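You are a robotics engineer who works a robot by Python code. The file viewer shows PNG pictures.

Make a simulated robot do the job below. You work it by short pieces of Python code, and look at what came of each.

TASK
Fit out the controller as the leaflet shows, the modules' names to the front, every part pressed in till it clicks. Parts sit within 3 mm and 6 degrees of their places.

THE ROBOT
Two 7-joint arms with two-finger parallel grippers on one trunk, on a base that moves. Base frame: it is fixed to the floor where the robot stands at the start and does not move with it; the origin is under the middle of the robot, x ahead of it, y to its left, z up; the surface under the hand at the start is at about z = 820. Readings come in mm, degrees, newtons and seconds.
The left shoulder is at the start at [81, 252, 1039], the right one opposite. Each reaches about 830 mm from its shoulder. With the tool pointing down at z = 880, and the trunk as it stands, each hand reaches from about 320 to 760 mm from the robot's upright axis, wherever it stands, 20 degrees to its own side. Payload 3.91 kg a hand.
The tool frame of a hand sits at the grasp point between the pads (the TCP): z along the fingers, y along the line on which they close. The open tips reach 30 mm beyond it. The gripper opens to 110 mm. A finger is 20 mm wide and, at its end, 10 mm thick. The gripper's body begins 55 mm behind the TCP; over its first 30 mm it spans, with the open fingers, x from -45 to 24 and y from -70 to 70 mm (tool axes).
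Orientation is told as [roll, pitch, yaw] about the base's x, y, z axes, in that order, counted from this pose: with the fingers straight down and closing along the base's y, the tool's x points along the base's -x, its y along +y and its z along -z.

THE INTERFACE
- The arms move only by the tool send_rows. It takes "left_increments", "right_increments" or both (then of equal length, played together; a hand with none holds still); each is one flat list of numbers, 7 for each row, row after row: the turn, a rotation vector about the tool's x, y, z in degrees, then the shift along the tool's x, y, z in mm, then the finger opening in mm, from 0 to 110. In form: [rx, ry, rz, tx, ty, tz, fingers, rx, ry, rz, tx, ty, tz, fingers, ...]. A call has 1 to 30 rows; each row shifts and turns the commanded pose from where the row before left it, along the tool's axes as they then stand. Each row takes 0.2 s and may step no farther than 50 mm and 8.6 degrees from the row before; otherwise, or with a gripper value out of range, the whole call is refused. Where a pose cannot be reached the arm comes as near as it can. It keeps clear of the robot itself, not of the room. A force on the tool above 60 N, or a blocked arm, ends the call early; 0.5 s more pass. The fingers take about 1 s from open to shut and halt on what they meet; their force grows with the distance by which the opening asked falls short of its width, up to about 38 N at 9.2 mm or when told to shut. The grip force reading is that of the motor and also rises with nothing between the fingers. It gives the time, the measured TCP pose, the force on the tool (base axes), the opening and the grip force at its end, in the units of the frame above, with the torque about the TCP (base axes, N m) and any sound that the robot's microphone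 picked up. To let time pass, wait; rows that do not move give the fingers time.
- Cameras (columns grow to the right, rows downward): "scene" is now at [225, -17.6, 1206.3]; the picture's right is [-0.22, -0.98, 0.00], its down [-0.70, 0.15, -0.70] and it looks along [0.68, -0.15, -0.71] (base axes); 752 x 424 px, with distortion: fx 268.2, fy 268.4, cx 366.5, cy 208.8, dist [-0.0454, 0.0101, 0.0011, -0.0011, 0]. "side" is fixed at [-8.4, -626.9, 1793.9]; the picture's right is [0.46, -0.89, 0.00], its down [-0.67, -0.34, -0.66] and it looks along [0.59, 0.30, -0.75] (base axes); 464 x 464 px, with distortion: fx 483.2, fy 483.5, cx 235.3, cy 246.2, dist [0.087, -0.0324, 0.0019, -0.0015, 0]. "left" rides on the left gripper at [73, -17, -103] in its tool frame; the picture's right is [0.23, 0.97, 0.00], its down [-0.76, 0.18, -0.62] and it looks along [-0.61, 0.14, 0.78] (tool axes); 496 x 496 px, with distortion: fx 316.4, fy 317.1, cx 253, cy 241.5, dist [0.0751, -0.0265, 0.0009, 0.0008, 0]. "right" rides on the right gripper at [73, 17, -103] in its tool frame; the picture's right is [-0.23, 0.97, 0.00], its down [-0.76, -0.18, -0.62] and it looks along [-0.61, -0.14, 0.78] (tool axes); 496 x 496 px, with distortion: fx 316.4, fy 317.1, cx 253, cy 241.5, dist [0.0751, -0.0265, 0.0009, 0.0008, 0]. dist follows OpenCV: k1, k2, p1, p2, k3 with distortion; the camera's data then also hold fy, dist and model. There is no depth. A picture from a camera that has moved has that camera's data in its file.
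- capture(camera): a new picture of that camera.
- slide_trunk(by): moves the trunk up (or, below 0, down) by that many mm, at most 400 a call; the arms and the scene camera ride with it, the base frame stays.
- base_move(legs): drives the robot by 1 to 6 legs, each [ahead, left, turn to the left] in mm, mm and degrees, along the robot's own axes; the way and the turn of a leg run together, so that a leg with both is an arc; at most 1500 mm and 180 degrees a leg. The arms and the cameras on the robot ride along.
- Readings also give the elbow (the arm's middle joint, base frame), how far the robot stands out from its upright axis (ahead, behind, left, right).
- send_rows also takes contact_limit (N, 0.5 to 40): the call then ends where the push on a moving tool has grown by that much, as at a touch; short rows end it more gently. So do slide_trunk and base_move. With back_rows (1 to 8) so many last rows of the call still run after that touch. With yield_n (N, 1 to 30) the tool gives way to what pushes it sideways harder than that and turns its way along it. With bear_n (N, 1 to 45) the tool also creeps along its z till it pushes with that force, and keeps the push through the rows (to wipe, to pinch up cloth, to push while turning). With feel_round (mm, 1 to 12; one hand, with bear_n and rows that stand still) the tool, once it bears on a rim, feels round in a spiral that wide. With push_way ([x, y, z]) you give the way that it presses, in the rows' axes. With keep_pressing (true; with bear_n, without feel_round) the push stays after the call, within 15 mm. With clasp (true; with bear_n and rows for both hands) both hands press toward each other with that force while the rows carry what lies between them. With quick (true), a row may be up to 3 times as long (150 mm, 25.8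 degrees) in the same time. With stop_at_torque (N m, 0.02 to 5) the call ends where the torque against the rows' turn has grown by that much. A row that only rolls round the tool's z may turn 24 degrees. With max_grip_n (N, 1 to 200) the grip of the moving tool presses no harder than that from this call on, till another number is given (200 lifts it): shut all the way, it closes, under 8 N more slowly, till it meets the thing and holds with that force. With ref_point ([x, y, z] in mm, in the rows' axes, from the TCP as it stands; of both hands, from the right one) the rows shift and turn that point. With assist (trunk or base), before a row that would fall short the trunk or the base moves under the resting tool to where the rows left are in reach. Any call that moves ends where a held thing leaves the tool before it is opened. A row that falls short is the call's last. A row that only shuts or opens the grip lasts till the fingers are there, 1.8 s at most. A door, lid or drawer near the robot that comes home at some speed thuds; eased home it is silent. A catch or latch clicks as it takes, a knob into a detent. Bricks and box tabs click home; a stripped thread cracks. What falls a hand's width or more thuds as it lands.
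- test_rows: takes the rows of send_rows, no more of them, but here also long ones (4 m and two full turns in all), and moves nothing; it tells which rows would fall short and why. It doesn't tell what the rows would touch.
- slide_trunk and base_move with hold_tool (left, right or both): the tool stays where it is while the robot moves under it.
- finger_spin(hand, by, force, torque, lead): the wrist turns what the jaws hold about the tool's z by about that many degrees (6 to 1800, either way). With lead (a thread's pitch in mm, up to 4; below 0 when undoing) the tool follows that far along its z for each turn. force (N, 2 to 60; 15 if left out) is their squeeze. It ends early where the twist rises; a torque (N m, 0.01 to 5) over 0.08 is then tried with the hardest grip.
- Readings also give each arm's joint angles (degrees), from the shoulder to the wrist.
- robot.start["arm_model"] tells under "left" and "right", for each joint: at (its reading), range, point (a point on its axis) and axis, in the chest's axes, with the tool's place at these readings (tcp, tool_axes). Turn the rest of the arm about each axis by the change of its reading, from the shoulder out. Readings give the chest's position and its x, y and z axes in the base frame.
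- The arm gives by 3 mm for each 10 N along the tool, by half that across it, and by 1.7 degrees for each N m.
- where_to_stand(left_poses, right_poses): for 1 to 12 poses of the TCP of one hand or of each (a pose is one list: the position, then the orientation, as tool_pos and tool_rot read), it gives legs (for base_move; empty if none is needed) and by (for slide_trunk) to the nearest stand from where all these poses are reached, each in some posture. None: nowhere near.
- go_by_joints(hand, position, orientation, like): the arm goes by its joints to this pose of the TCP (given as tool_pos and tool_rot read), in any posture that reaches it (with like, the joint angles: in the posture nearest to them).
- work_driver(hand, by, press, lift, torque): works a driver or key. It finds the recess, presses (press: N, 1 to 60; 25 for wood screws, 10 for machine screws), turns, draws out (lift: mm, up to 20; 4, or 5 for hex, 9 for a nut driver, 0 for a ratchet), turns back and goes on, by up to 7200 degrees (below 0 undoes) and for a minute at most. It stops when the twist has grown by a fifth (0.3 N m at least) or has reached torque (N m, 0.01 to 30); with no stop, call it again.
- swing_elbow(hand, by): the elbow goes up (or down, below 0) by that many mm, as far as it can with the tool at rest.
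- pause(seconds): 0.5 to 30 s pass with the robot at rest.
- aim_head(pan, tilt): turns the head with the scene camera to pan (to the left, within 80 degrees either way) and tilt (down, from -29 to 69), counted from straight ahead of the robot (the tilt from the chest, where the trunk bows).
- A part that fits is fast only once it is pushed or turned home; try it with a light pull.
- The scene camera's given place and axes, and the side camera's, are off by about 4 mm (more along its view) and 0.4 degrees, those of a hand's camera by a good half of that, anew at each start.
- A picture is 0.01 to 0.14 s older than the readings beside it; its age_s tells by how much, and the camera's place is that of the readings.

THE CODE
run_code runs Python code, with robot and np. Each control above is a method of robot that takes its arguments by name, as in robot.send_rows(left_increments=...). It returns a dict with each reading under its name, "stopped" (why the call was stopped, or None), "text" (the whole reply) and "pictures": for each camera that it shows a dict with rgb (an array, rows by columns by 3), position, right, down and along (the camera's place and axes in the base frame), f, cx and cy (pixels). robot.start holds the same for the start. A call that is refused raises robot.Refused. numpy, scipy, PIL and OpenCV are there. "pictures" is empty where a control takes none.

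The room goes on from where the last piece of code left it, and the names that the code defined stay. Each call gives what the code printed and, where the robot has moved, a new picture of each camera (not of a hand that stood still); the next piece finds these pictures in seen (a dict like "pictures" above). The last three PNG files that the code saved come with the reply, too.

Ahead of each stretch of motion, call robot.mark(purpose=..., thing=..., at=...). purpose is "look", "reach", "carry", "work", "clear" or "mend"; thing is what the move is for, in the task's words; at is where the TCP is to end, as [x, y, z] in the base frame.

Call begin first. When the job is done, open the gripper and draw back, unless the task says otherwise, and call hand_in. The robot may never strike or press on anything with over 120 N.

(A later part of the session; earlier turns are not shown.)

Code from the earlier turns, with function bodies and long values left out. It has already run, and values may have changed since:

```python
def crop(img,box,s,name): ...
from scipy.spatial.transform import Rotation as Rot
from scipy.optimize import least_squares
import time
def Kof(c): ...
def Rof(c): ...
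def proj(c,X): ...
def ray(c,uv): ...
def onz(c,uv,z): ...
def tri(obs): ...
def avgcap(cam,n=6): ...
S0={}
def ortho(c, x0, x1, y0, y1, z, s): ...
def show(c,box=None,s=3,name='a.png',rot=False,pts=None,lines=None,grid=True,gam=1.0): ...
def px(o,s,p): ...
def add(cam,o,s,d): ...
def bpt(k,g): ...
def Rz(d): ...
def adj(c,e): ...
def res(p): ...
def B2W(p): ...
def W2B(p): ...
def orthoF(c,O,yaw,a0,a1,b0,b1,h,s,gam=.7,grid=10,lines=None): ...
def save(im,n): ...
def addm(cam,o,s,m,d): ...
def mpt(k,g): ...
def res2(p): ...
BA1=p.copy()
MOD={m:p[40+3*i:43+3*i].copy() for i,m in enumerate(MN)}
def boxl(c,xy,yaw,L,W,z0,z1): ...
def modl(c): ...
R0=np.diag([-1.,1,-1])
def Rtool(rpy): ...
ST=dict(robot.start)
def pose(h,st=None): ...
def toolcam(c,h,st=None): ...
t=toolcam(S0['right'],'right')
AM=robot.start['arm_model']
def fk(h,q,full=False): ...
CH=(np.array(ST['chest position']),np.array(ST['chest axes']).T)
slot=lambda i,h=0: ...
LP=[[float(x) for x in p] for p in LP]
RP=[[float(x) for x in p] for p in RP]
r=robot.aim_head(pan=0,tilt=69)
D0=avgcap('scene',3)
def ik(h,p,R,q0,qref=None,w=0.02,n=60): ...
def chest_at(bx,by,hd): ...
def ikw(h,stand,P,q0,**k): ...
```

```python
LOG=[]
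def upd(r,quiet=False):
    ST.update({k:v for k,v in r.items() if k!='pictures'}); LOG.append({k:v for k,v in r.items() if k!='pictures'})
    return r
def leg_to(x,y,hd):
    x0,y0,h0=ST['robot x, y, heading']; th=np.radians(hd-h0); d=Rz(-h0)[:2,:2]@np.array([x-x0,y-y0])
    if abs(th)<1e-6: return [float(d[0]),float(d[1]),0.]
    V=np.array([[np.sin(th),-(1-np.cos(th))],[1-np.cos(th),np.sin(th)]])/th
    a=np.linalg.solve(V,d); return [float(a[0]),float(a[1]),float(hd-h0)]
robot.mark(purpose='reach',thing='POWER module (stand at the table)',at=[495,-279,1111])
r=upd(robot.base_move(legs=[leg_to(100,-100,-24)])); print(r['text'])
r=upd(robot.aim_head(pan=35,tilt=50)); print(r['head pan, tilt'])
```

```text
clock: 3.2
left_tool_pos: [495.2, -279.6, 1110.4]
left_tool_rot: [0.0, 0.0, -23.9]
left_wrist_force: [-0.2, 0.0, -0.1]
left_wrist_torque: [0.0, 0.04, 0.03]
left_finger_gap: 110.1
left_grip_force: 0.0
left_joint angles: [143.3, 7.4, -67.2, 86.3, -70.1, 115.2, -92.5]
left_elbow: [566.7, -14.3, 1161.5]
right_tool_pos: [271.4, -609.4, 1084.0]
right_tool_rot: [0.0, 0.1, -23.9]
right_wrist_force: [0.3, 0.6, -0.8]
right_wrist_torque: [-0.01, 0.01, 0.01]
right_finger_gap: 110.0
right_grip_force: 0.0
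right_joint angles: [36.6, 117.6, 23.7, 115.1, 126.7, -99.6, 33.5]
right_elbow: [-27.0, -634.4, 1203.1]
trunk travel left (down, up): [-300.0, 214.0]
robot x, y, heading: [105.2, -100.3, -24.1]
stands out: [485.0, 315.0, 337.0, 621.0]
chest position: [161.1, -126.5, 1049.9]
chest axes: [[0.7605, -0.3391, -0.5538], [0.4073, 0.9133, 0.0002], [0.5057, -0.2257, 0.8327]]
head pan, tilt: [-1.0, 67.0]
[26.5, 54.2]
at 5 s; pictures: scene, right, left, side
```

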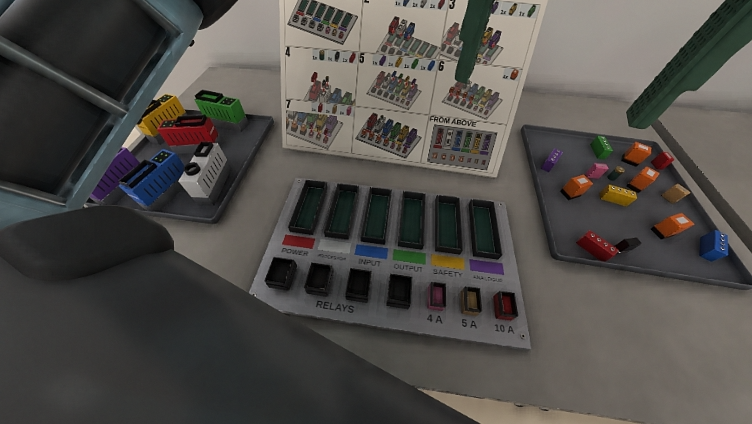

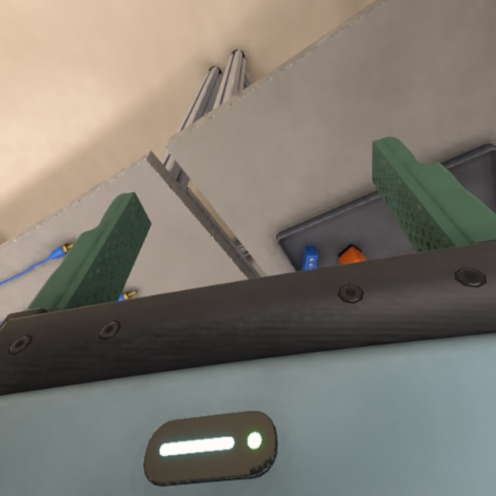

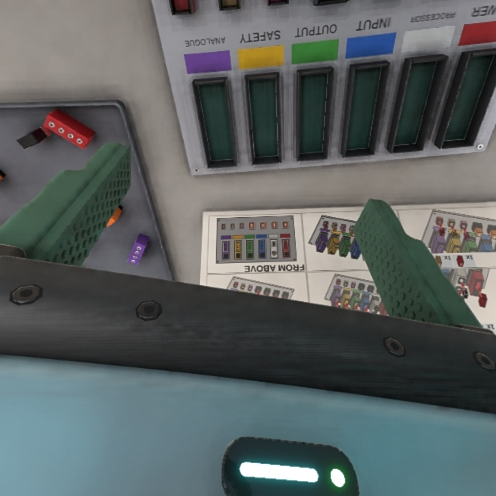

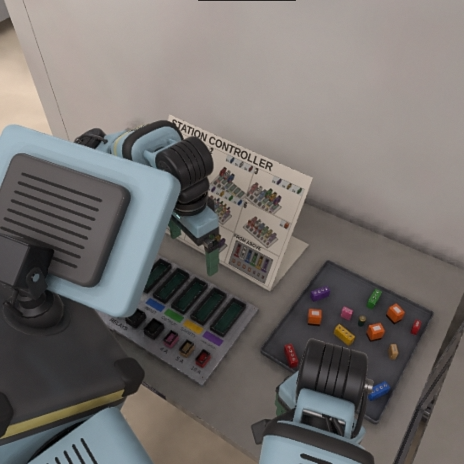

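```python
S1={k:avgcap(k,n) for k,n in [('left',16),('scene',3),('side',3),('right',6)]}; ST1=dict(ST)
for h in ['left','right']:
    t=toolcam(S1[h],h); print(h,t['position'],t['right'],t['down'],t['along'])
print(S1['scene']['position'],S1['scene']['along'])
BO=BA1[:3].copy(); BY=BA1[3]
save(orthoF(adj(S1['left'],BA1[11:17]),BO,BY,-70,120,-195,195,0,4),'a.png')
show(S1['left'],(195,195,496,320),5.3,'b.png',rot=True,grid=False)
show(S1['scene'],(275,0,555,185),5.5,'c.png',grid=False);
```

```text
left [  72.66  -18.2  -102.8 ] [ 0.23  0.97 -0.  ] [-0.76  0.18 -0.62] [-0.61  0.14  0.78]
right [  74.25   17.82 -100.97] [-0.23  0.97 -0.  ] [-0.76 -0.18 -0.62] [-0.61 -0.14  0.78]
[ 308.5 -155.8 1194.6] [ 0.58  0.02 -0.81]
at 5 s; pictures: a.png, b.png, c.png
```

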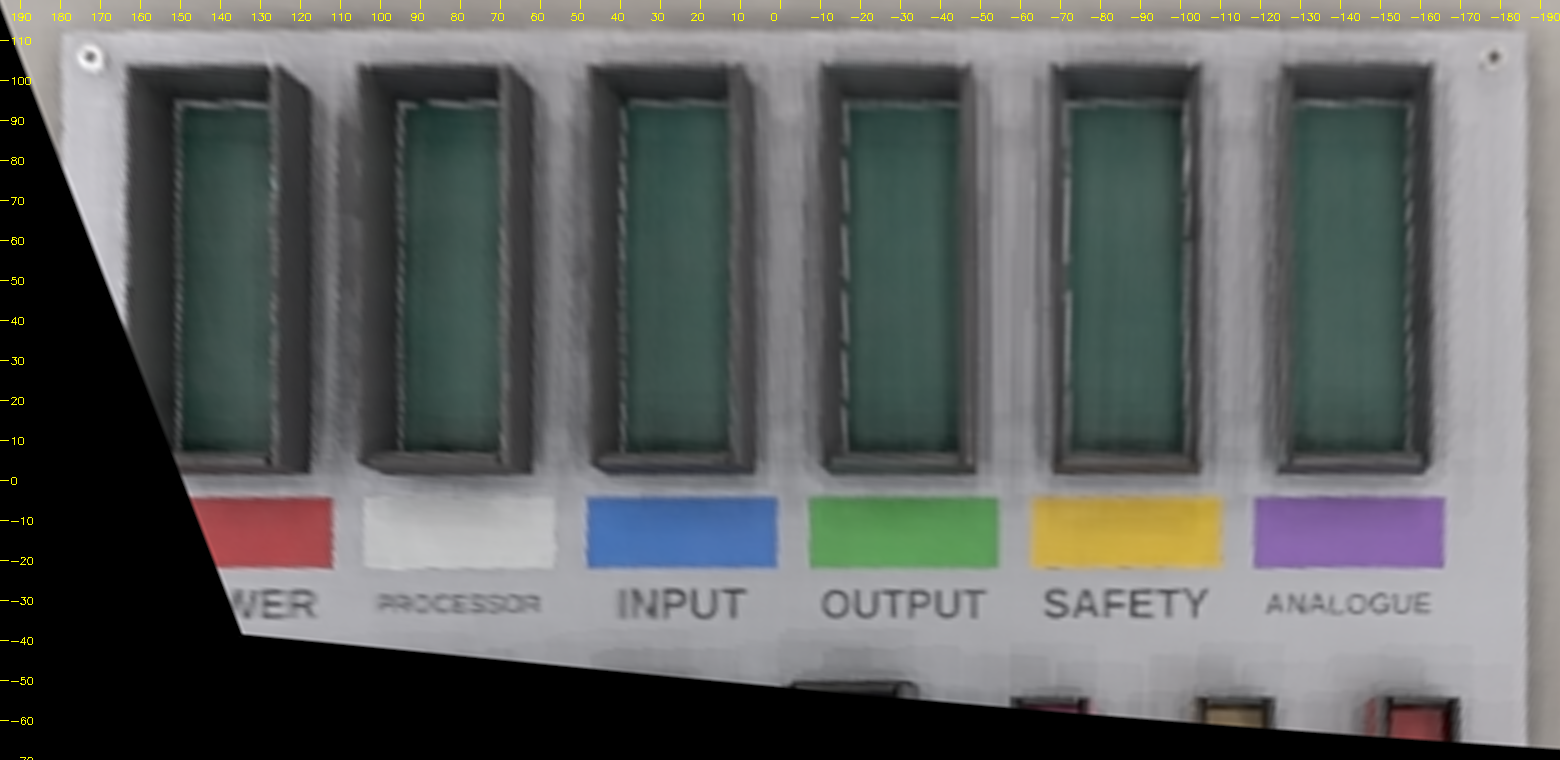

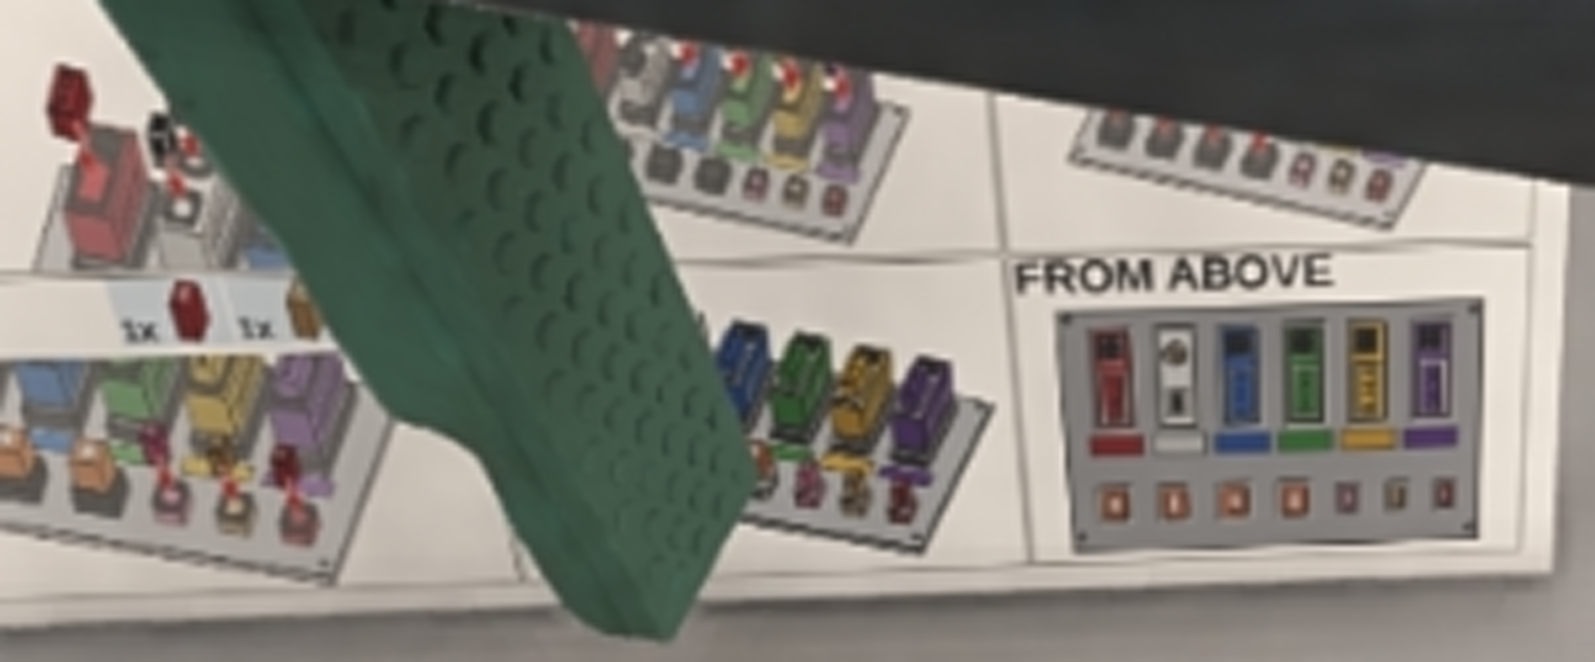

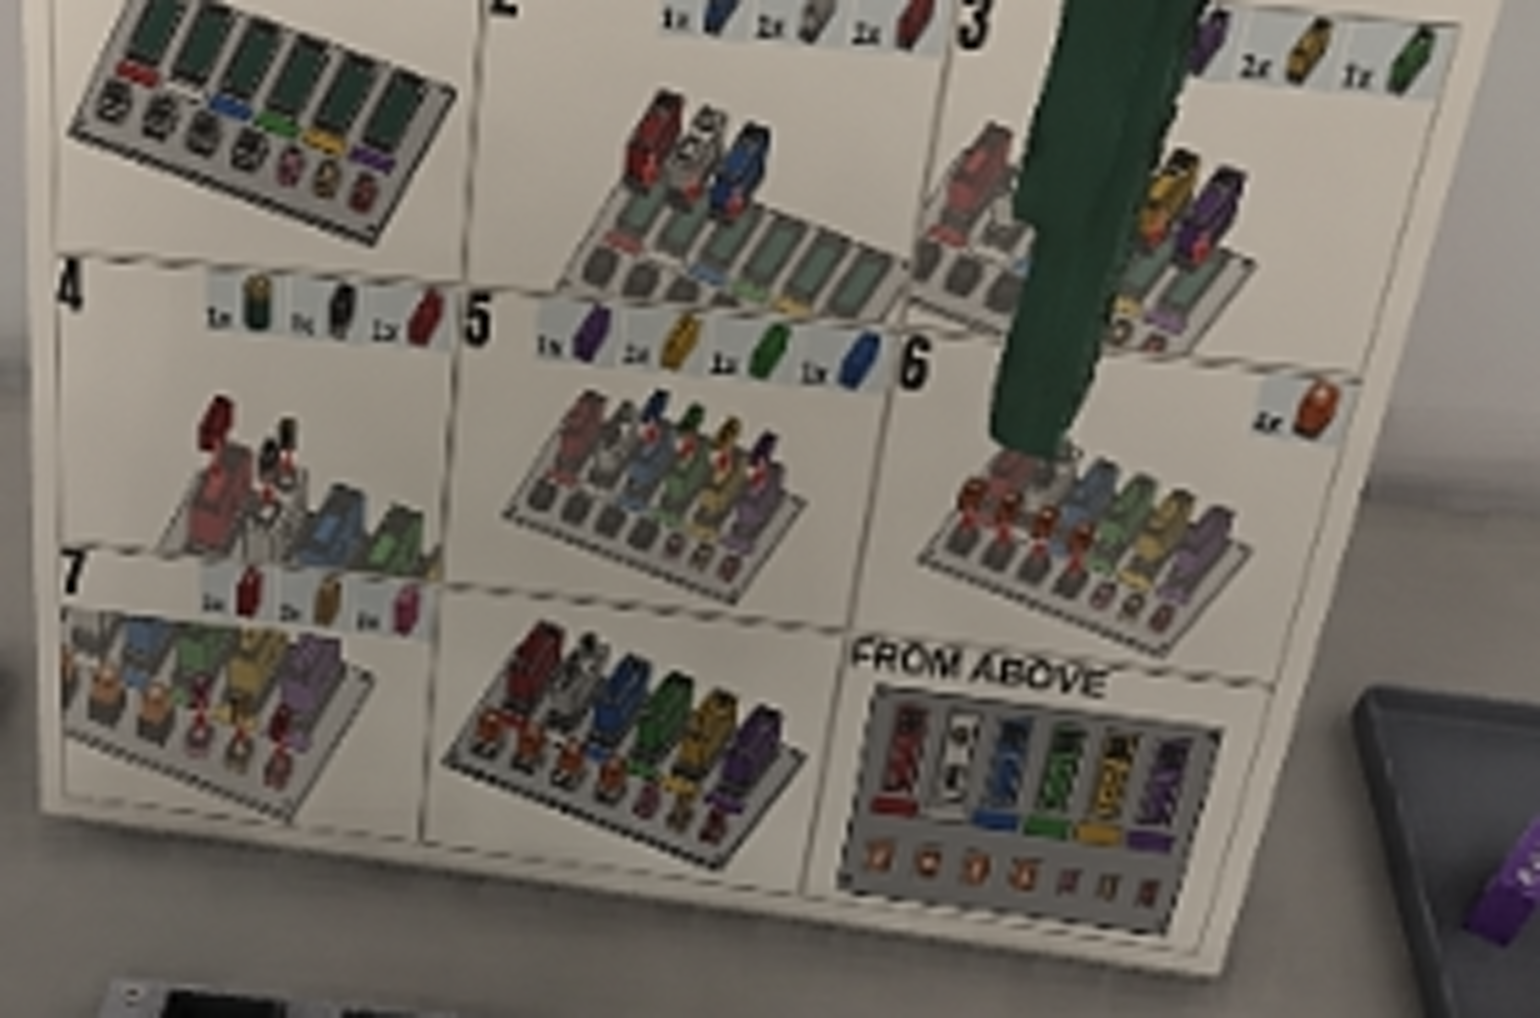

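```python
from scipy.ndimage import map_coordinates, gaussian_filter
EDG=[]
for ax in range(3):
    o=[i for i in range(3) if i!=ax]
    for s0 in(-1,1):
        for s1 in(-1,1):
            A=np.zeros(3);A[o[0]]=s0;A[o[1]]=s1;B=A.copy();A[ax]=-1;B[ax]=1
            EDG.append((A,B,(o[0],s0),(o[1],s1)))
def Box(O,R,lo,hi,mode='sil',pad=-0.3):
    lo=np.array(lo,float);hi=np.array(hi,float)
    return dict(c=np.array(O)+R@((lo+hi)/2),R=R,h=(hi-lo)/2,mode=mode,pad=pad)
def hidden(cp,X,boxes):
    hid=np.zeros(len(X),bool)
    for b in boxes:
        if b['mode']=='flat': continue
        o=b['R'].T@(cp-b['c']); d=(X-cp)@b['R']; h=b['h']+b['pad']
        with np.errstate(divide='ignore',invalid='ignore'):
            t1=(-h-o)/d;t2=(h-o)/d
        tn=np.minimum(t1,t2).max(1); tf=np.maximum(t1,t2).min(1)
        hid|=(tn<tf)&(tn<1)&(tf>0)
    return hid
def handboxes(p,R,g,pad=1.8):
    L=[Box(p,R,[-45,-90,-85],[24,90,-55],'occ',3),Box(p,R,[-60,-90,-200],[40,90,-75],'occ',0)]
    for s in(-1,1):
        for w,z0,z1 in[(10.5,0,31),(15.5,-55,5)]:
            a,b=sorted([s*g/2,s*(g/2+w)]); L.append(Box(p,R,[-10,a,z0],[10,b,z1],'occ',pad))
    return L
def samples(c,boxes,occ,step=2.5,trim=1.5):
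    cp=c['position']; I=[];U=[];D=[]
    for i,b in enumerate(boxes):
        if b['mode']=='occ': continue
        o=b['R'].T@(cp-b['c']); up=1 if b['R'][2,2]>0 else -1
        for A,B,f0,f1 in EDG:
            v0=o[f0[0]]*f0[1]>b['h'][f0[0]]; v1=o[f1[0]]*f1[1]>b['h'][f1[0]]
            m=b['mode']
            if m=='flat':
                if f1!=(2,up): continue
            else:
                if not(v0 or v1): continue
                if v0 and v1 and 'all' not in m: continue
                if 'nobot' in m and f1==(2,-up): continue
                if 'notop' in m and f1==(2,up): continue
                if 'toponly' in m and f1!=(2,up): continue
            P=proj(c,[b['c']+b['R']@(A*b['h']),b['c']+b['R']@(B*b['h'])]); l=np.linalg.norm(P[1]-P[0]); L=np.linalg.norm((B-A)*b['h'])
            if L<2*trim+.5 or l<3: continue
            for t in np.linspace(trim/L,1-trim/L,max(2,min(60,int(l/step)))):
                I.append(i);U.append(A+(B-A)*t);D.append((B-A)/2)
    I=np.array(I,int);U=np.array(U).reshape(-1,3);D=np.array(D).reshape(-1,3)
    X=bx_pts(boxes,I,U); ok=~hidden(cp,X,list(boxes)+list(occ))
    uv=proj(c,X); H,W=c['rgb'].shape[:2]
    ok&=(uv[:,0]>4)&(uv[:,0]<W-5)&(uv[:,1]>4)&(uv[:,1]<H-5)
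    dn=(X-cp)/np.linalg.norm(X-cp,axis=1,keepdims=True); ok&=dn@Rof(c)[2]>0.5
    Rs=np.array([b['R'] for b in boxes]); T=proj(c,X+np.einsum('nij,nj->ni',Rs[I],D)*.2)-uv; T/=np.linalg.norm(T,axis=1,keepdims=True)
    return I[ok],U[ok],uv[ok],np.c_[-T[:,1],T[:,0]][ok]
def bx_pts(boxes,I,U):
    Cs=np.array([b['c'] for b in boxes]);Rs=np.array([b['R'] for b in boxes]);Hs=np.array([b['h'] for b in boxes])
    return Cs[I]+np.einsum('nij,nj->ni',Rs[I],U*Hs[I])
def search(c,uv,N,R,thr=2.0):
    if 'g' not in c:
        src=c['f32'] if 'f32' in c else c['rgb'].astype(np.float32)
        c['g']=gaussian_filter(src,(.6,.6,0))
    ds=np.arange(-R-.5,R+.51,.25); T=np.c_[N[:,1],-N[:,0]]; prof=0
    for tt in(-1,0,1):
        P=uv[:,None]+N[:,None]*ds[None,:,None]+T[:,None]*tt
        prof=prof+np.stack([map_coordinates(c['g'][...,k],[P[...,1],P[...,0]],order=1,mode='nearest') for k in range(3)],-1)/3
    G=np.linalg.norm(prof[:,4:]-prof[:,:-4],axis=2); d=ds[2:-2]
    pk=np.zeros_like(G,bool); pk[:,1:-1]=(G[:,1:-1]>=G[:,:-2])&(G[:,1:-1]>=G[:,2:])
    sc=np.where(pk,G*np.exp(-.5*(d/(R*.7))**2),0); j=sc.argmax(1); n=np.arange(len(j)); j=np.clip(j,1,len(d)-2)
    a,b,e=G[n,j-1],G[n,j],G[n,j+1]; off=np.clip(.5*(a-e)/np.minimum(a-2*b+e,-1e-6),-.5,.5)
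    ok=(sc.max(1)>0)&(b>thr)
    return uv+N*(d[j]+off*.25)[:,None],ok,np.clip(b/15,.25,1)
def efit(model,p0,sig,Rs=(6,4,2.5,1.8),verbose=True,extra=None,step=2.5,sd=1.0):
    # model(p) -> list of (camera, boxes, occluders); sig: prior sigmas
    p=np.array(p0,float); p0=p.copy(); sig=np.array(sig,float)
    for R in Rs:
        M=[]
        for c,bs,oc in model(p):
            I,U,uv,N=samples(c,bs,oc,step)
            if len(I)==0: M.append(None); continue
            m,ok,w=search(c,uv,N,R); M.append((I[ok],U[ok],m[ok],N[ok],w[ok]))
        def f(x):
            q=p0+x*sig; r=[]
            for (c,bs,oc),mm in zip(model(q),M):
                if mm is None or len(mm[0])==0: continue
                I,U,m,N,w=mm; e=((proj(c,bx_pts(bs,I,U))-m)*N).sum(1); k=max(.5,R/4)
                r.append(np.sign(e)*k*np.sqrt(np.log1p((e/k)**2))*w/sd)
            f.n=sum(len(a) for a in r)
            if extra is not None: r.append(extra(q))
            return np.concatenate(r+[x])
        s=least_squares(f,(p-p0)/sig,method='lm',max_nfev=25*(len(p)+1),x_scale=1.0,diff_step=None); p=p0+s.x*sig
    sd_=np.sqrt(np.diag(np.linalg.inv(s.jac.T@s.jac)))*sig; efit.sd=sd_
    if verbose: print('n',f.n,'rms %.2f'%(np.sqrt(np.mean(s.fun[:f.n]**2))*sd))
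    return p
def overlay(c,bs,oc,box=None,s=4,name='a.png',rot=False,gam=.7,marg=15):
    I,U,uv,N=samples(c,bs,oc,2.0,trim=.3)
    if box is None:
        box=(uv[:,0].min()-marg,uv[:,1].min()-marg,uv[:,0].max()+marg,uv[:,1].max()+marg)
    T=np.c_[N[:,1],-N[:,0]]*.35
    return show(c,box,s,name,rot=rot,gam=gam,lines=[np.array([a-t,a+t]) for a,t in zip(uv,T)])
# board model
GN=['la','lh','lw','sa','sL','sW','sH','ra','rb0','rp','rL','rW','rH','fa','fb0','fp','fL','fW','fH']
GV=dict(zip(GN,[-14.5,8.75,24,49.3,97.5,37,14,-71.3,145.5,54.5,36,29.5,20,-71,-66.3,44,30,19,20]))
def boardboxes(O,yaw,g=None,parts='lsrf'):
    g=g or GV; R=Rz(yaw); L=[]
    for i in range(6):
        b=(2.5-i)*56
        if 'l' in parts: L.append(Box(O,R,[g['la']-g['lh'],b-g['lw'],-.01],[g['la']+g['lh'],b+g['lw'],0],'flat'))
        L.append(Box(O,R,[g['sa']-g['sL']/2,b-g['sW']/2,0],[g['sa']+g['sL']/2,b+g['sW']/2,g['sH']],'sil' if 's' in parts else 'occ'))
    for k,n in[('r',4),('f',3)]:
        for i in range(n):
            b=g[k+'b0']-i*g[k+'p']
            L.append(Box(O,R,[g[k+'a']-g[k+'L']/2,b-g[k+'W']/2,0],[g[k+'a']+g[k+'L']/2,b+g[k+'W']/2,g[k+'H']],'sil' if k in parts else 'occ'))
    return L
for c in list(S0.values())+list(S1.values())+[D0]: search(c,np.array([[9.,9]]),np.array([[1.,0]]),2)
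hb=lambda h,st:handboxes(*pose(h,st),110)
VW=[(S0['left'],hb('left',robot.start),BA1[11:17]),(S0['right'],hb('right',robot.start),BA1[17:23]),(S1['left'],hb('left',ST1),BA1[11:17]),(S0['scene'],[],BA1[23:29]),(D0,[],BA1[23:29]),(S1['scene'],[],BA1[23:29])]
t0=time.time(); EV=[]
for c,oc,e in VW:
    e=efit(lambda p:[(adj(c,p),boardboxes(BO,BY,parts='ls'),oc)],e,[4,4,4,.5,.5,.5],Rs=(6,4,2.5)); EV.append(e); print(e)
def mdl(p):
    bs=boardboxes(BO,BY,dict(zip(GN,p[:19])))
    return [(adj(c,p[19+6*i:25+6*i]),bs,oc) for i,(c,oc,e) in enumerate(VW)]
p=efit(mdl,np.r_[[GV[k] for k in GN],np.ravel(EV)],[.01]+[2]*18+[4,4,4,.5,.5,.5]*6,Rs=(2.5,1.8))
GV=dict(zip(GN,p[:19])); print({k:round(v,2) for k,v in GV.items()}); print(p[19:].reshape(6,6)); print(time.time()-t0); EV=p[19:].reshape(6,6)
M=mdl(p)
overlay(*M[0],s=5,name='a.png'); overlay(*M[1],s=5,name='b.png'); overlay(*M[5],s=5.5,name='c.png');
```

```text
n 514 rms 0.26
[ 0.38 -0.43 -2.56  0.16 -0.08 -0.03]
n 245 rms 0.21
[ 0.43  0.38 -4.51  0.35  0.09  0.09]
n 878 rms 0.33
[ 3.44 -1.68 -5.13  0.34  0.14  0.02]
n 449 rms 0.22
[ 1.35  3.67  5.6  -0.36 -0.01 -0.07]
n 491 rms 0.22
[ 1.71  3.48  5.41 -0.34  0.12 -0.06]
n 566 rms 0.28
[ 1.02  3.91  4.81 -0.35 -0.04 -0.04]
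n 4298 rms 0.22
{'la': np.float64(-14.5), 'lh': np.float64(8.96), 'lw': np.float64(23.99), 'sa': np.float64(48.53), 'sL': np.float64(97.23), 'sW': np.float64(36.86), 'sH': np.float64(14.73), 'ra': np.float64(-72.26), 'rb0': np.float64(144.99), 'rp': np.float64(54.0), 'rL': np.float64(36.36), 'rW': np.float64(29.17), 'rH': np.float64(21.11), 'fa': np.float64(-71.81), 'fb0': np.float64(-65.98), 'fp': np.float64(44.06), 'fL': np.float64(29.23), 'fW': np.float64(19.44), 'fH': np.float64(21.07)}
[[ 0.82 -0.48 -2.35  0.15 -0.   -0.04]
 [ 1.27  0.95 -5.    0.27  0.2   0.12]
 [ 3.54 -1.93 -5.47  0.36  0.15  0.03]
 [ 1.53  3.66  4.65 -0.36  0.01 -0.09]
 [ 1.5   4.33  5.14 -0.42  0.11 -0.08]
 [ 0.8   3.64  4.37 -0.3  -0.07 -0.06]]
6.67143702507019
at 5 s; pictures: a.png, b.png, c.png
```

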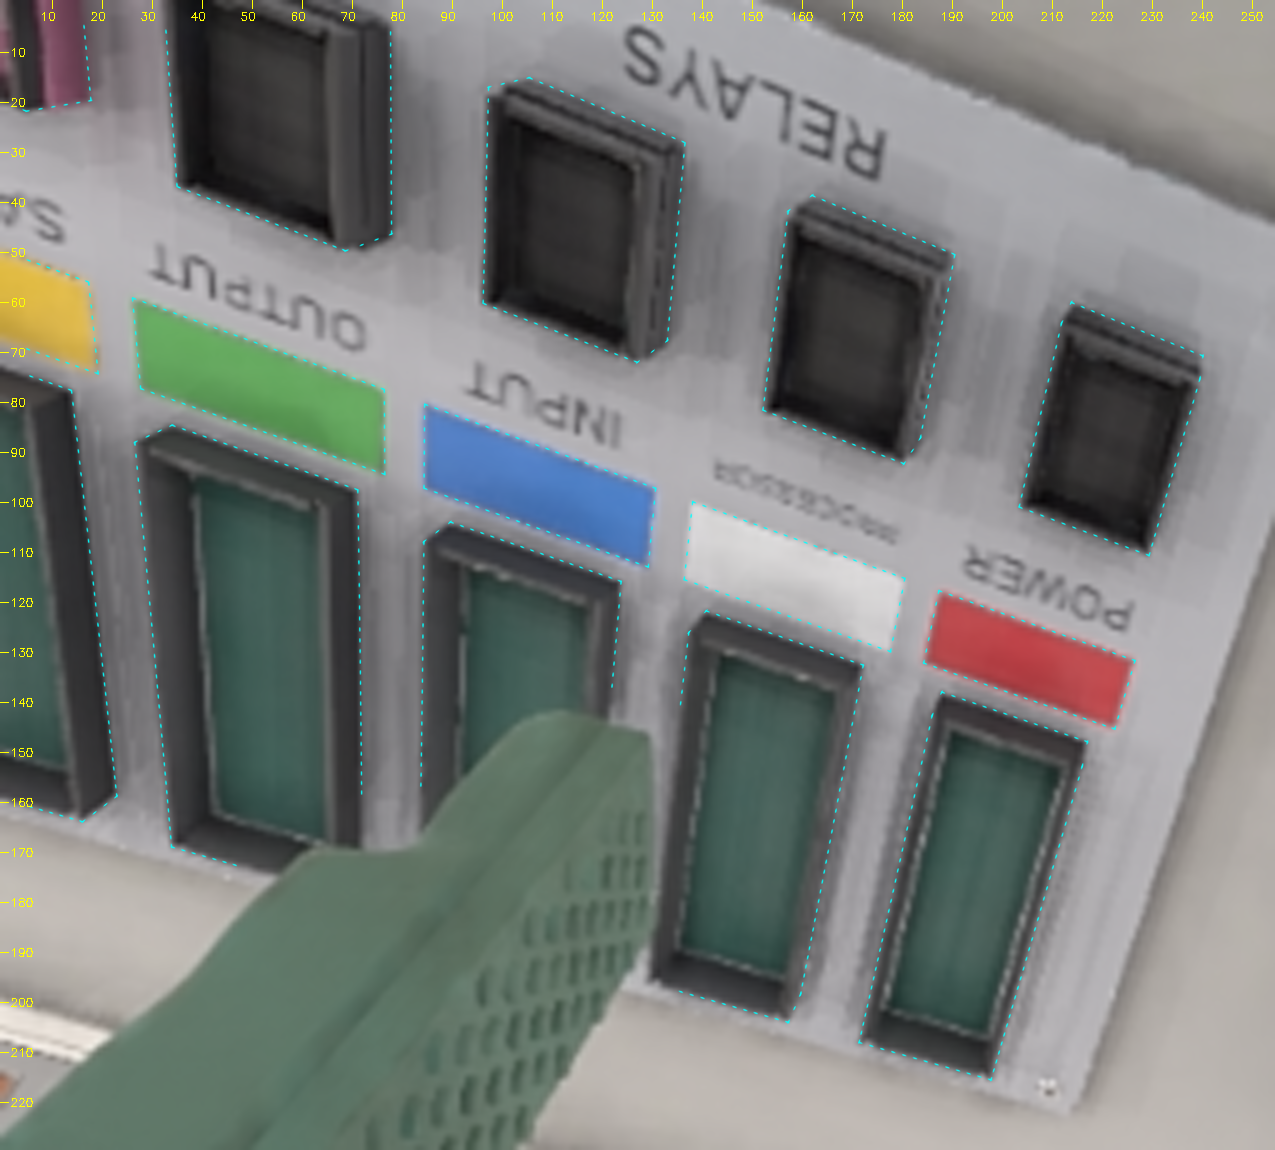

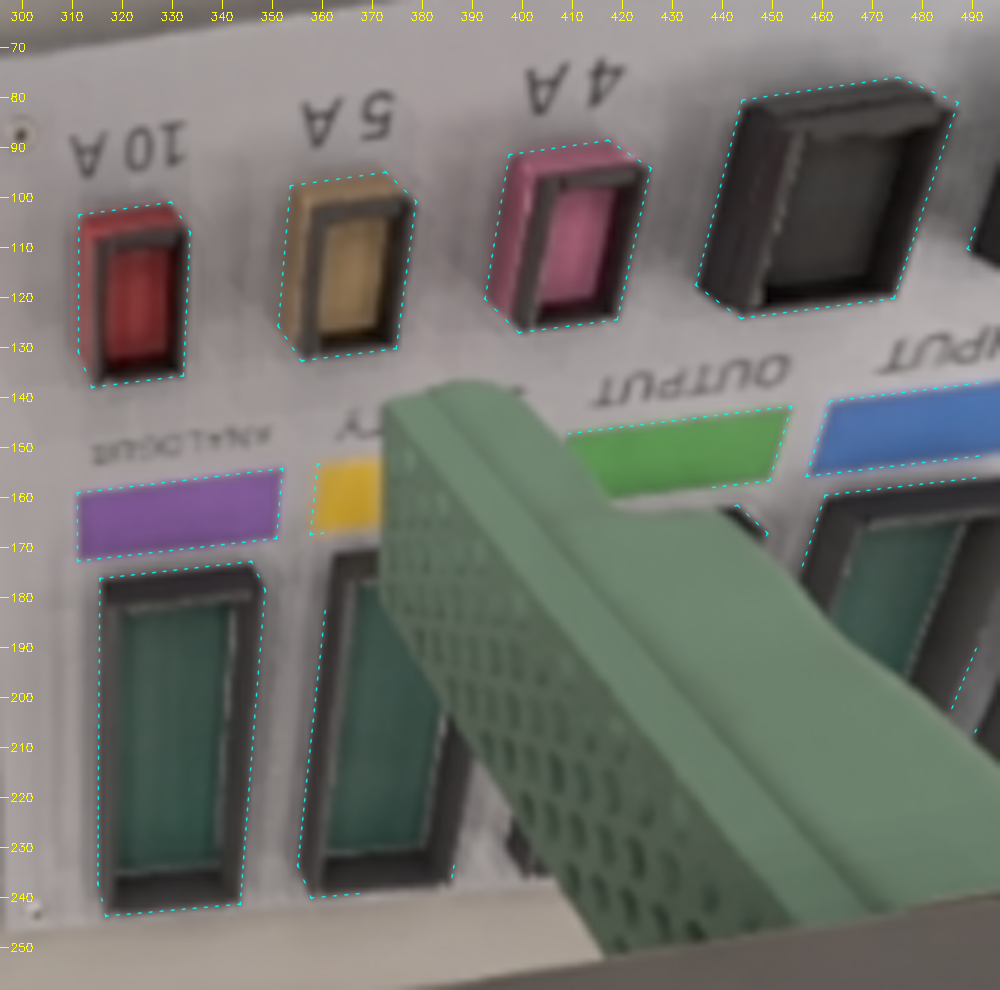

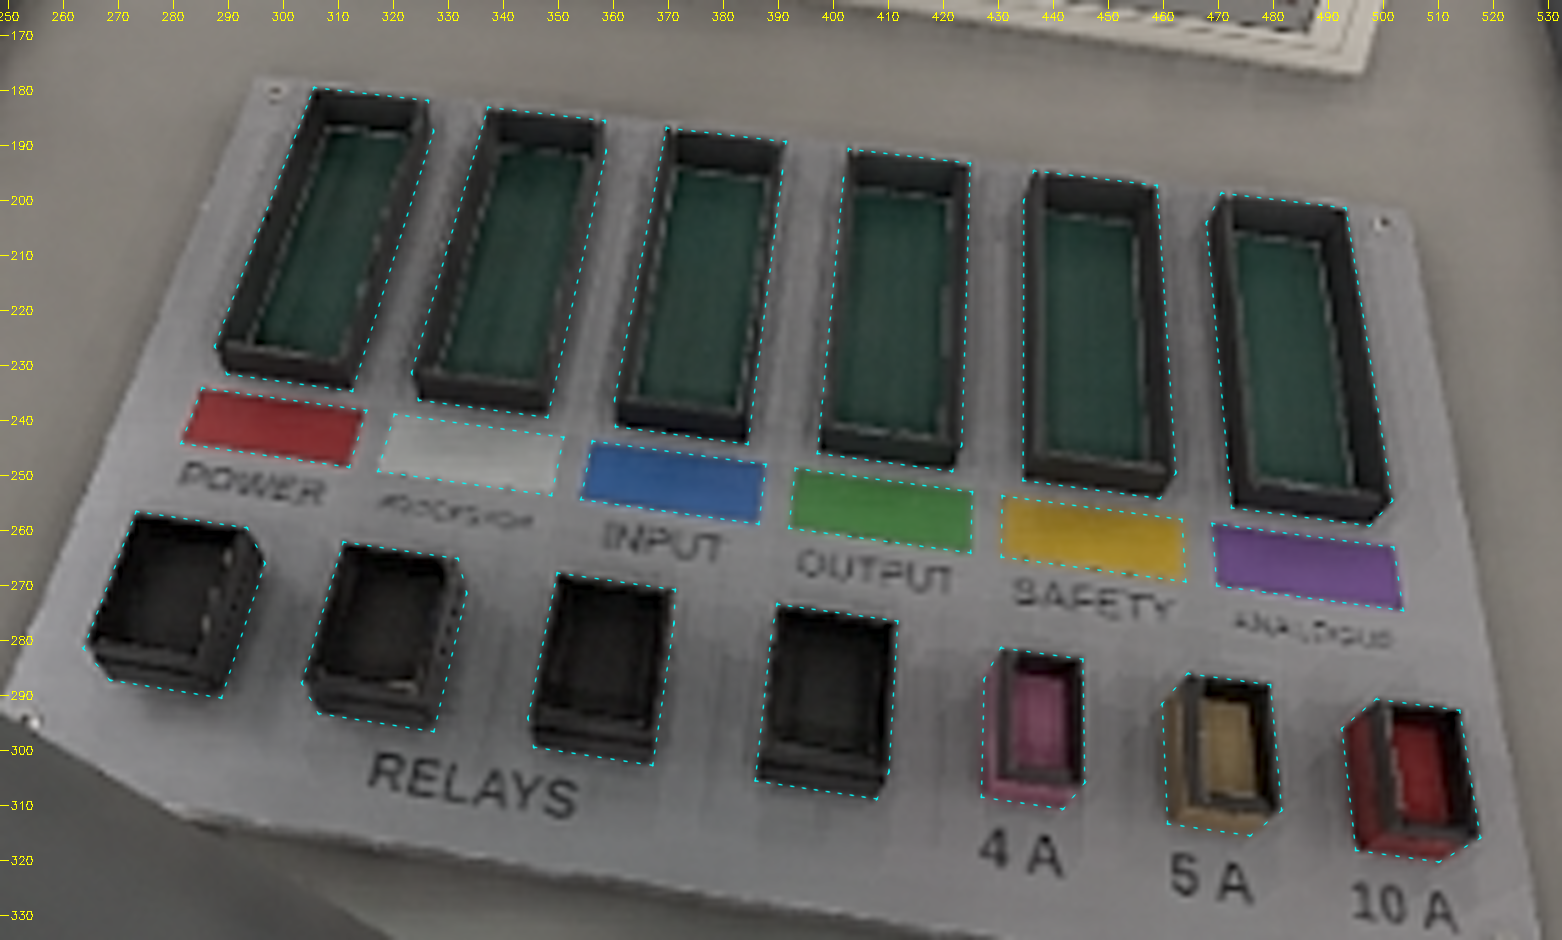

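```python
BO[2]=826.5
CMD={}
def sync(h):
    p,R=pose(h); CMD[h]=dict(p=p,R=R,yaw=float(ST[h+'_tool_rot'][2]),g=CMD.get(h,{}).get('g',110.))
sync('left'); sync('right')
def Ry(y): return Rtool([0,0,y])
def blend(P,r):
    P=[np.array(p,float) for p in P]; out=[P[0]]
    for i in range(1,len(P)-1):
        a,b,c=P[i-1],P[i],P[i+1]; ri=r[i-1] if hasattr(r,'__len__') else r
        ra,rc=ri if hasattr(ri,'__len__') else (ri,ri)
        la,lc=np.linalg.norm(a-b),np.linalg.norm(c-b)
        A=b+(a-b)/max(la,1e-9)*min(ra,la*(1 if i==1 else .5)); C=b+(c-b)/max(lc,1e-9)*min(rc,lc*(1 if i==len(P)-2 else .5))
        for t in np.linspace(0,1,25): out.append((1-t)**2*A+2*t*(1-t)*b+t*t*C)
    out.append(P[-1]); out=np.array(out); s=np.r_[0,np.cumsum(np.linalg.norm(np.diff(out,axis=0),axis=1))]
    u=np.linspace(0,s[-1],400); return np.stack([np.interp(u,s,out[:,k]) for k in range(3)],1),u
def plan(h,wps,yaw=None,g=None,r=60,ys=(0,0),gs=(0,0),v=40,w=8.0,ease=1.5):
    # ys, gs: mm of path left free of turning / finger motion at the start and at the end
    C=CMD[h]; yaw=C['yaw'] if yaw is None else yaw; g=C['g'] if g is None else g
    P,u=blend([C['p']]+list(wps),r); L=max(u[-1],1e-6)
    fr=lambda a:np.clip((u-a[0])/max(L-a[0]-a[1],1e-6),0,1)
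    f=fr(ys); f=.75*f+.25*f*f*(3-2*f); Y=C['yaw']+(yaw-C['yaw'])*f; G=C['g']+(g-C['g'])*fr(gs)
    cost=np.r_[0,np.cumsum(np.maximum(np.linalg.norm(np.diff(P,axis=0),axis=1)/v,np.abs(np.diff(Y))/w))]
    T=cost[-1]; N=max(1,int(np.ceil(T+min(ease,T)))); e=min(N-T,N/2); t=np.arange(1,N+1.)
    k=T/(N-e); sfun=np.where(t<e,k*t*t/(2*e),np.where(t>N-e,T-k*(N-t)**2/(2*e),k*(t-e/2))) if e>1e-6 else t*T/N
    tilt=Rot.from_matrix(C['R']@Ry(C['yaw']).T).as_rotvec(); out=[]
    for i,s in enumerate(sfun):
        y=np.interp(s,cost,Y)
        out.append((np.array([np.interp(s,cost,P[:,k]) for k in range(3)]),Rot.from_rotvec(tilt*(1-(i+1)/N)).as_matrix()@Ry(y),float(np.interp(s,cost,G)),float(y)))
    out[-1]=(np.array(wps[-1],float),Ry(yaw),float(g),float(yaw))
    return out
def rows_of(h,ps):
    p,R=CMD[h]['p'],CMD[h]['R']; rows=[]
    for q,Q,g,y in ps:
        rows+=[float(x) for x in np.r_[np.degrees(Rot.from_matrix(R.T@Q).as_rotvec()),R.T@(q-p),np.clip(g,0,110)]]; p,R=q,Q
    return rows
def extra_text(r):
    keys=[k for k in robot.start.keys()]
    return [l for l in r['text'].split('\n') if l.split(':')[0] not in keys]
def rep(h,r):
    print('t',r['clock'],'pos',r[h+'_tool_pos'],'rot',r[h+'_tool_rot'],'d',(np.array(r[h+'_tool_pos'])-CMD[h]['p']).round(1),'F',r[h+'_wrist_force'],'T',r[h+'_wrist_torque'],'gap',r[h+'_finger_gap'],r[h+'_grip_force'],'stop',r['stopped'],extra_text(r))
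def run(h,ps,**kw):
    for i in range(0,len(ps),30):
        ch=ps[i:i+30]; r=upd(robot.send_rows(**{h+'_increments':rows_of(h,ch)},**kw))
        q,Q,g,y=ch[-1]; CMD[h]=dict(p=q.copy(),R=Q,yaw=y,g=g); rep(h,r)
        if r['stopped']: break
    return r
def test(h,ps):
    t=robot.test_rows(**{h+'_increments':rows_of(h,ps[:30])}); print(len(ps),'rows:',t['text']); return t
def mark(pu,th,at): robot.mark(purpose=pu,thing=th,at=[round(float(x),1) for x in at])
hov=np.r_[MOD['red'][:2]+[0,-1],945]
ps=plan('left',[[640,60,1030],hov+[0,0,25],hov],yaw=97,g=58,r=[200,25],ys=(0,10))
t=test('left',ps); print(t.keys())
```

```text
18 rows: every row is in reach
dict_keys(['stopped', 'text', 'every row is in reach', 'pictures'])
at 5 s; pictures: scene, side
```

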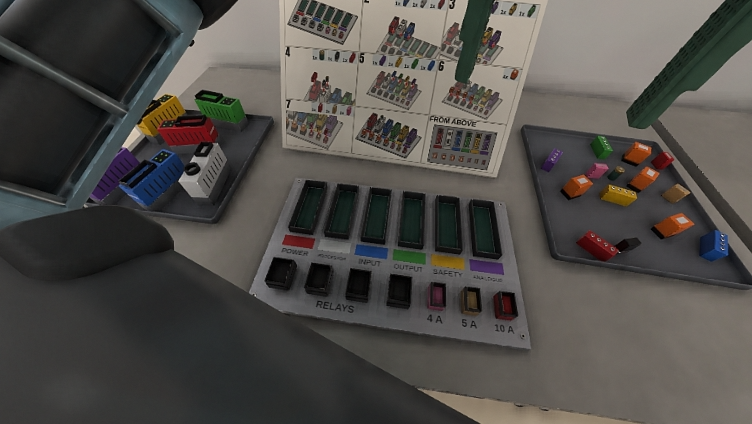

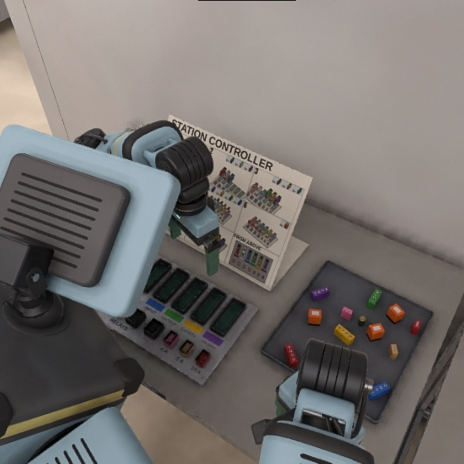

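```python
mark('reach','POWER module (red)',np.r_[hov[:2],880])
r=run('left',ps); print(r['left_joint angles'],r['left_elbow'],r['head pan, tilt'])
V=avgcap('left',10); t=toolcam(V,'left'); print(t['position'])
show(V,(0,0,496,330),3,'a.png',gam=.7);
```

```text
t 8.6 pos [713.4, 202.3, 947.8] rot [0.0, 0.1, 97.0] d [-0.5  0.1  2.8] F [0.3, -0.5, -1.2] T [0.01, 0.01, 0.01] gap 58.9 0.0 stop None ["left joints allow a turn about the tool's z of: [130.0, -210.0]"]
[138.7, 84.2, -89.4, 100.3, -85.6, 105.0, -42.3] [467.4, 371.8, 1056.9] [26.5, 54.2]
[  75.16  -15.78 -101.37]
at 9 s; pictures: scene, left, side, a.png
```

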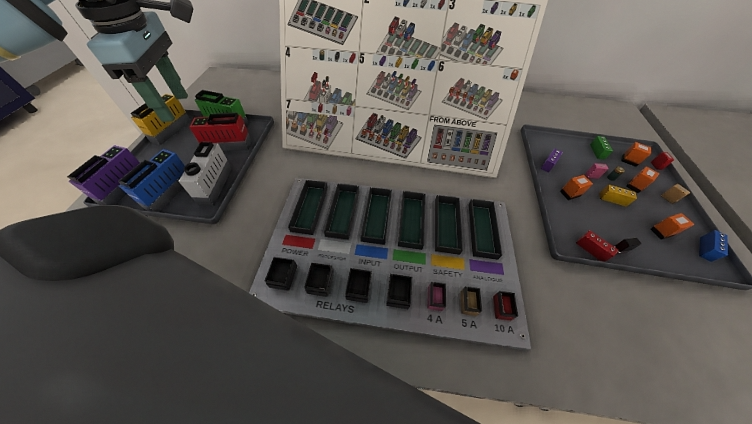

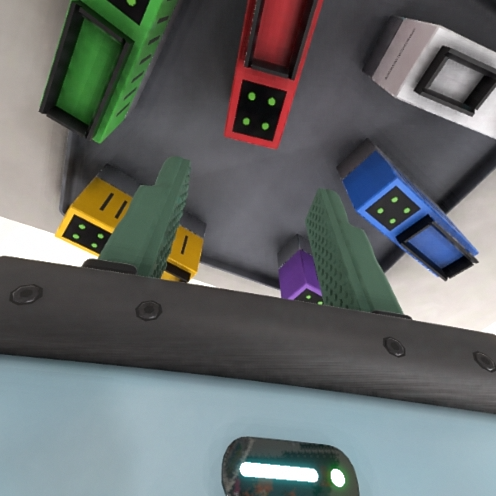

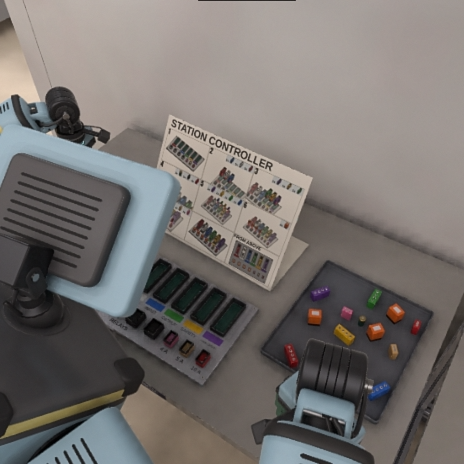

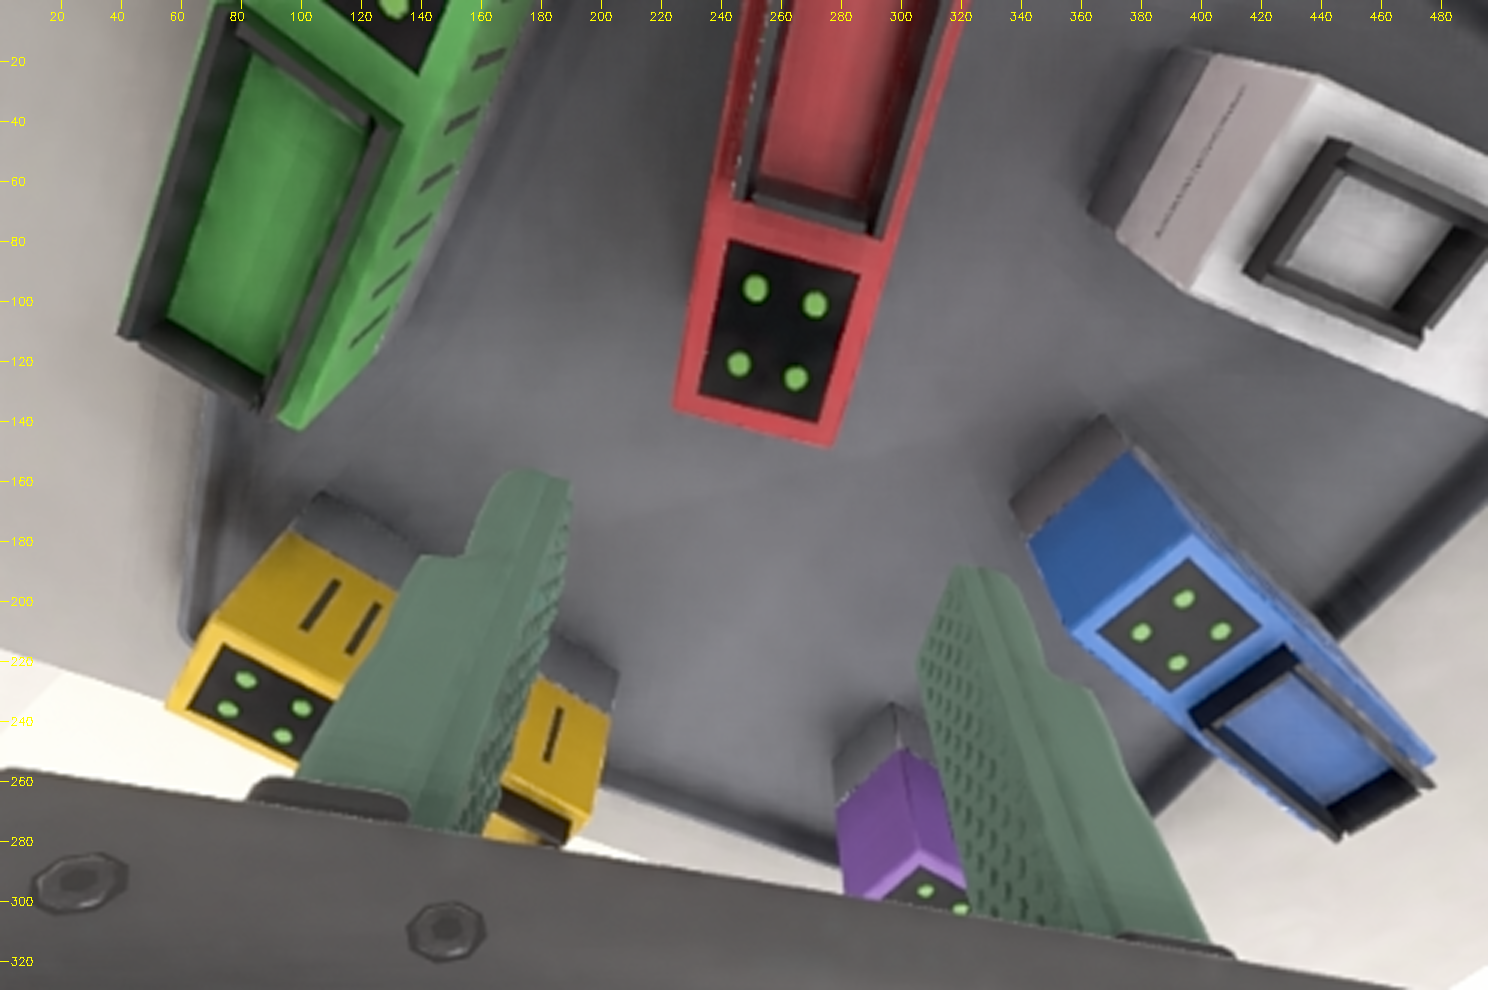

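```python
SC=avgcap('scene',3); ES=np.array([1.0,3.6,7.5,-0.33,-0.03,-0.07])
# hand-eye (tool axes)
HE={}
for h,pos in[('left',[73,-17.3,-102.7]),('right',[73,17.3,-102.7])]:
    Rm=np.mean([Rof(toolcam(S0[h],h,robot.start)),Rof(toolcam(S1[h],h,ST1))],0)
    HE[h]=dict(S0[h]); HE[h].update(position=np.array(pos,float),right=Rm[0],down=Rm[1],along=Rm[2])
    for k in('rgb','f32','g'): HE[h].pop(k,None)
HEE={'left':np.zeros(6),'right':np.zeros(6)}
def hcam(V,h,p,R,e=None):
    t=adj(HE[h],HEE[h] if e is None else e); c=dict(V); c['position']=p+R@t['position']
    for k in['right','down','along']: c[k]=R@t[k]
    return c
def prep(c): search(c,np.array([[9.,9]]),np.array([[1.,0]]),2); return c
def look(h,n=10):
    V=prep(avgcap(h,n)); V['cmd']=dict(CMD[h]); V['st']=dict(ST); V['h']=h; V['gap']=ST[h+'_finger_gap']; return V
prep(V); prep(SC); V.update(cmd=dict(CMD['left']),st=dict(ST),h='left',gap=ST['left_finger_gap']); VH={'red_hover':V}
c=hcam(V,'left',CMD['left']['p'],CMD['left']['R'])
print(onz(c,[(224,136),(277,149)],884))
print(onz(adj(SC,ES),[(219,120)],884))
def modboxes(q,z0,mode='sil',L=90,W=30,H=60):
    O=np.r_[q[:2],z0]; R=Rz(q[2])
    return [Box(O,R,[-L/2,-W/2,20],[L/2,W/2,H],mode),Box(O,R,[-L/2,-W/2,0],[L/2,W/2,20],'occ'),Box(O,R,[-41,-10.5,H],[13,10.5,H+7],'occ',1.5)]
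M2={k:v.copy() for k,v in MOD.items()}; M2['red'][:2]+=[7,-54]
im1=overlay(adj(SC,ES),sum([modboxes(q,824) for q in M2.values()],[]),[],box=(55,75,285,215),s=6,name='a.png')
overlay(c,sum([modboxes(q,824) for q in M2.values()],[]),handboxes(CMD['left']['p'],CMD['left']['R'],59),box=(0,0,496,330),s=3,name='b.png')
show(S1['scene'],(55,75,285,215),6,'c.png',gam=.7);
```

```text
[[733.15 193.68 884.  ]
 [704.58 190.6  884.  ]]
[[727.21 138.91 884.  ]]
at 9 s; pictures: a.png, b.png, c.png
```

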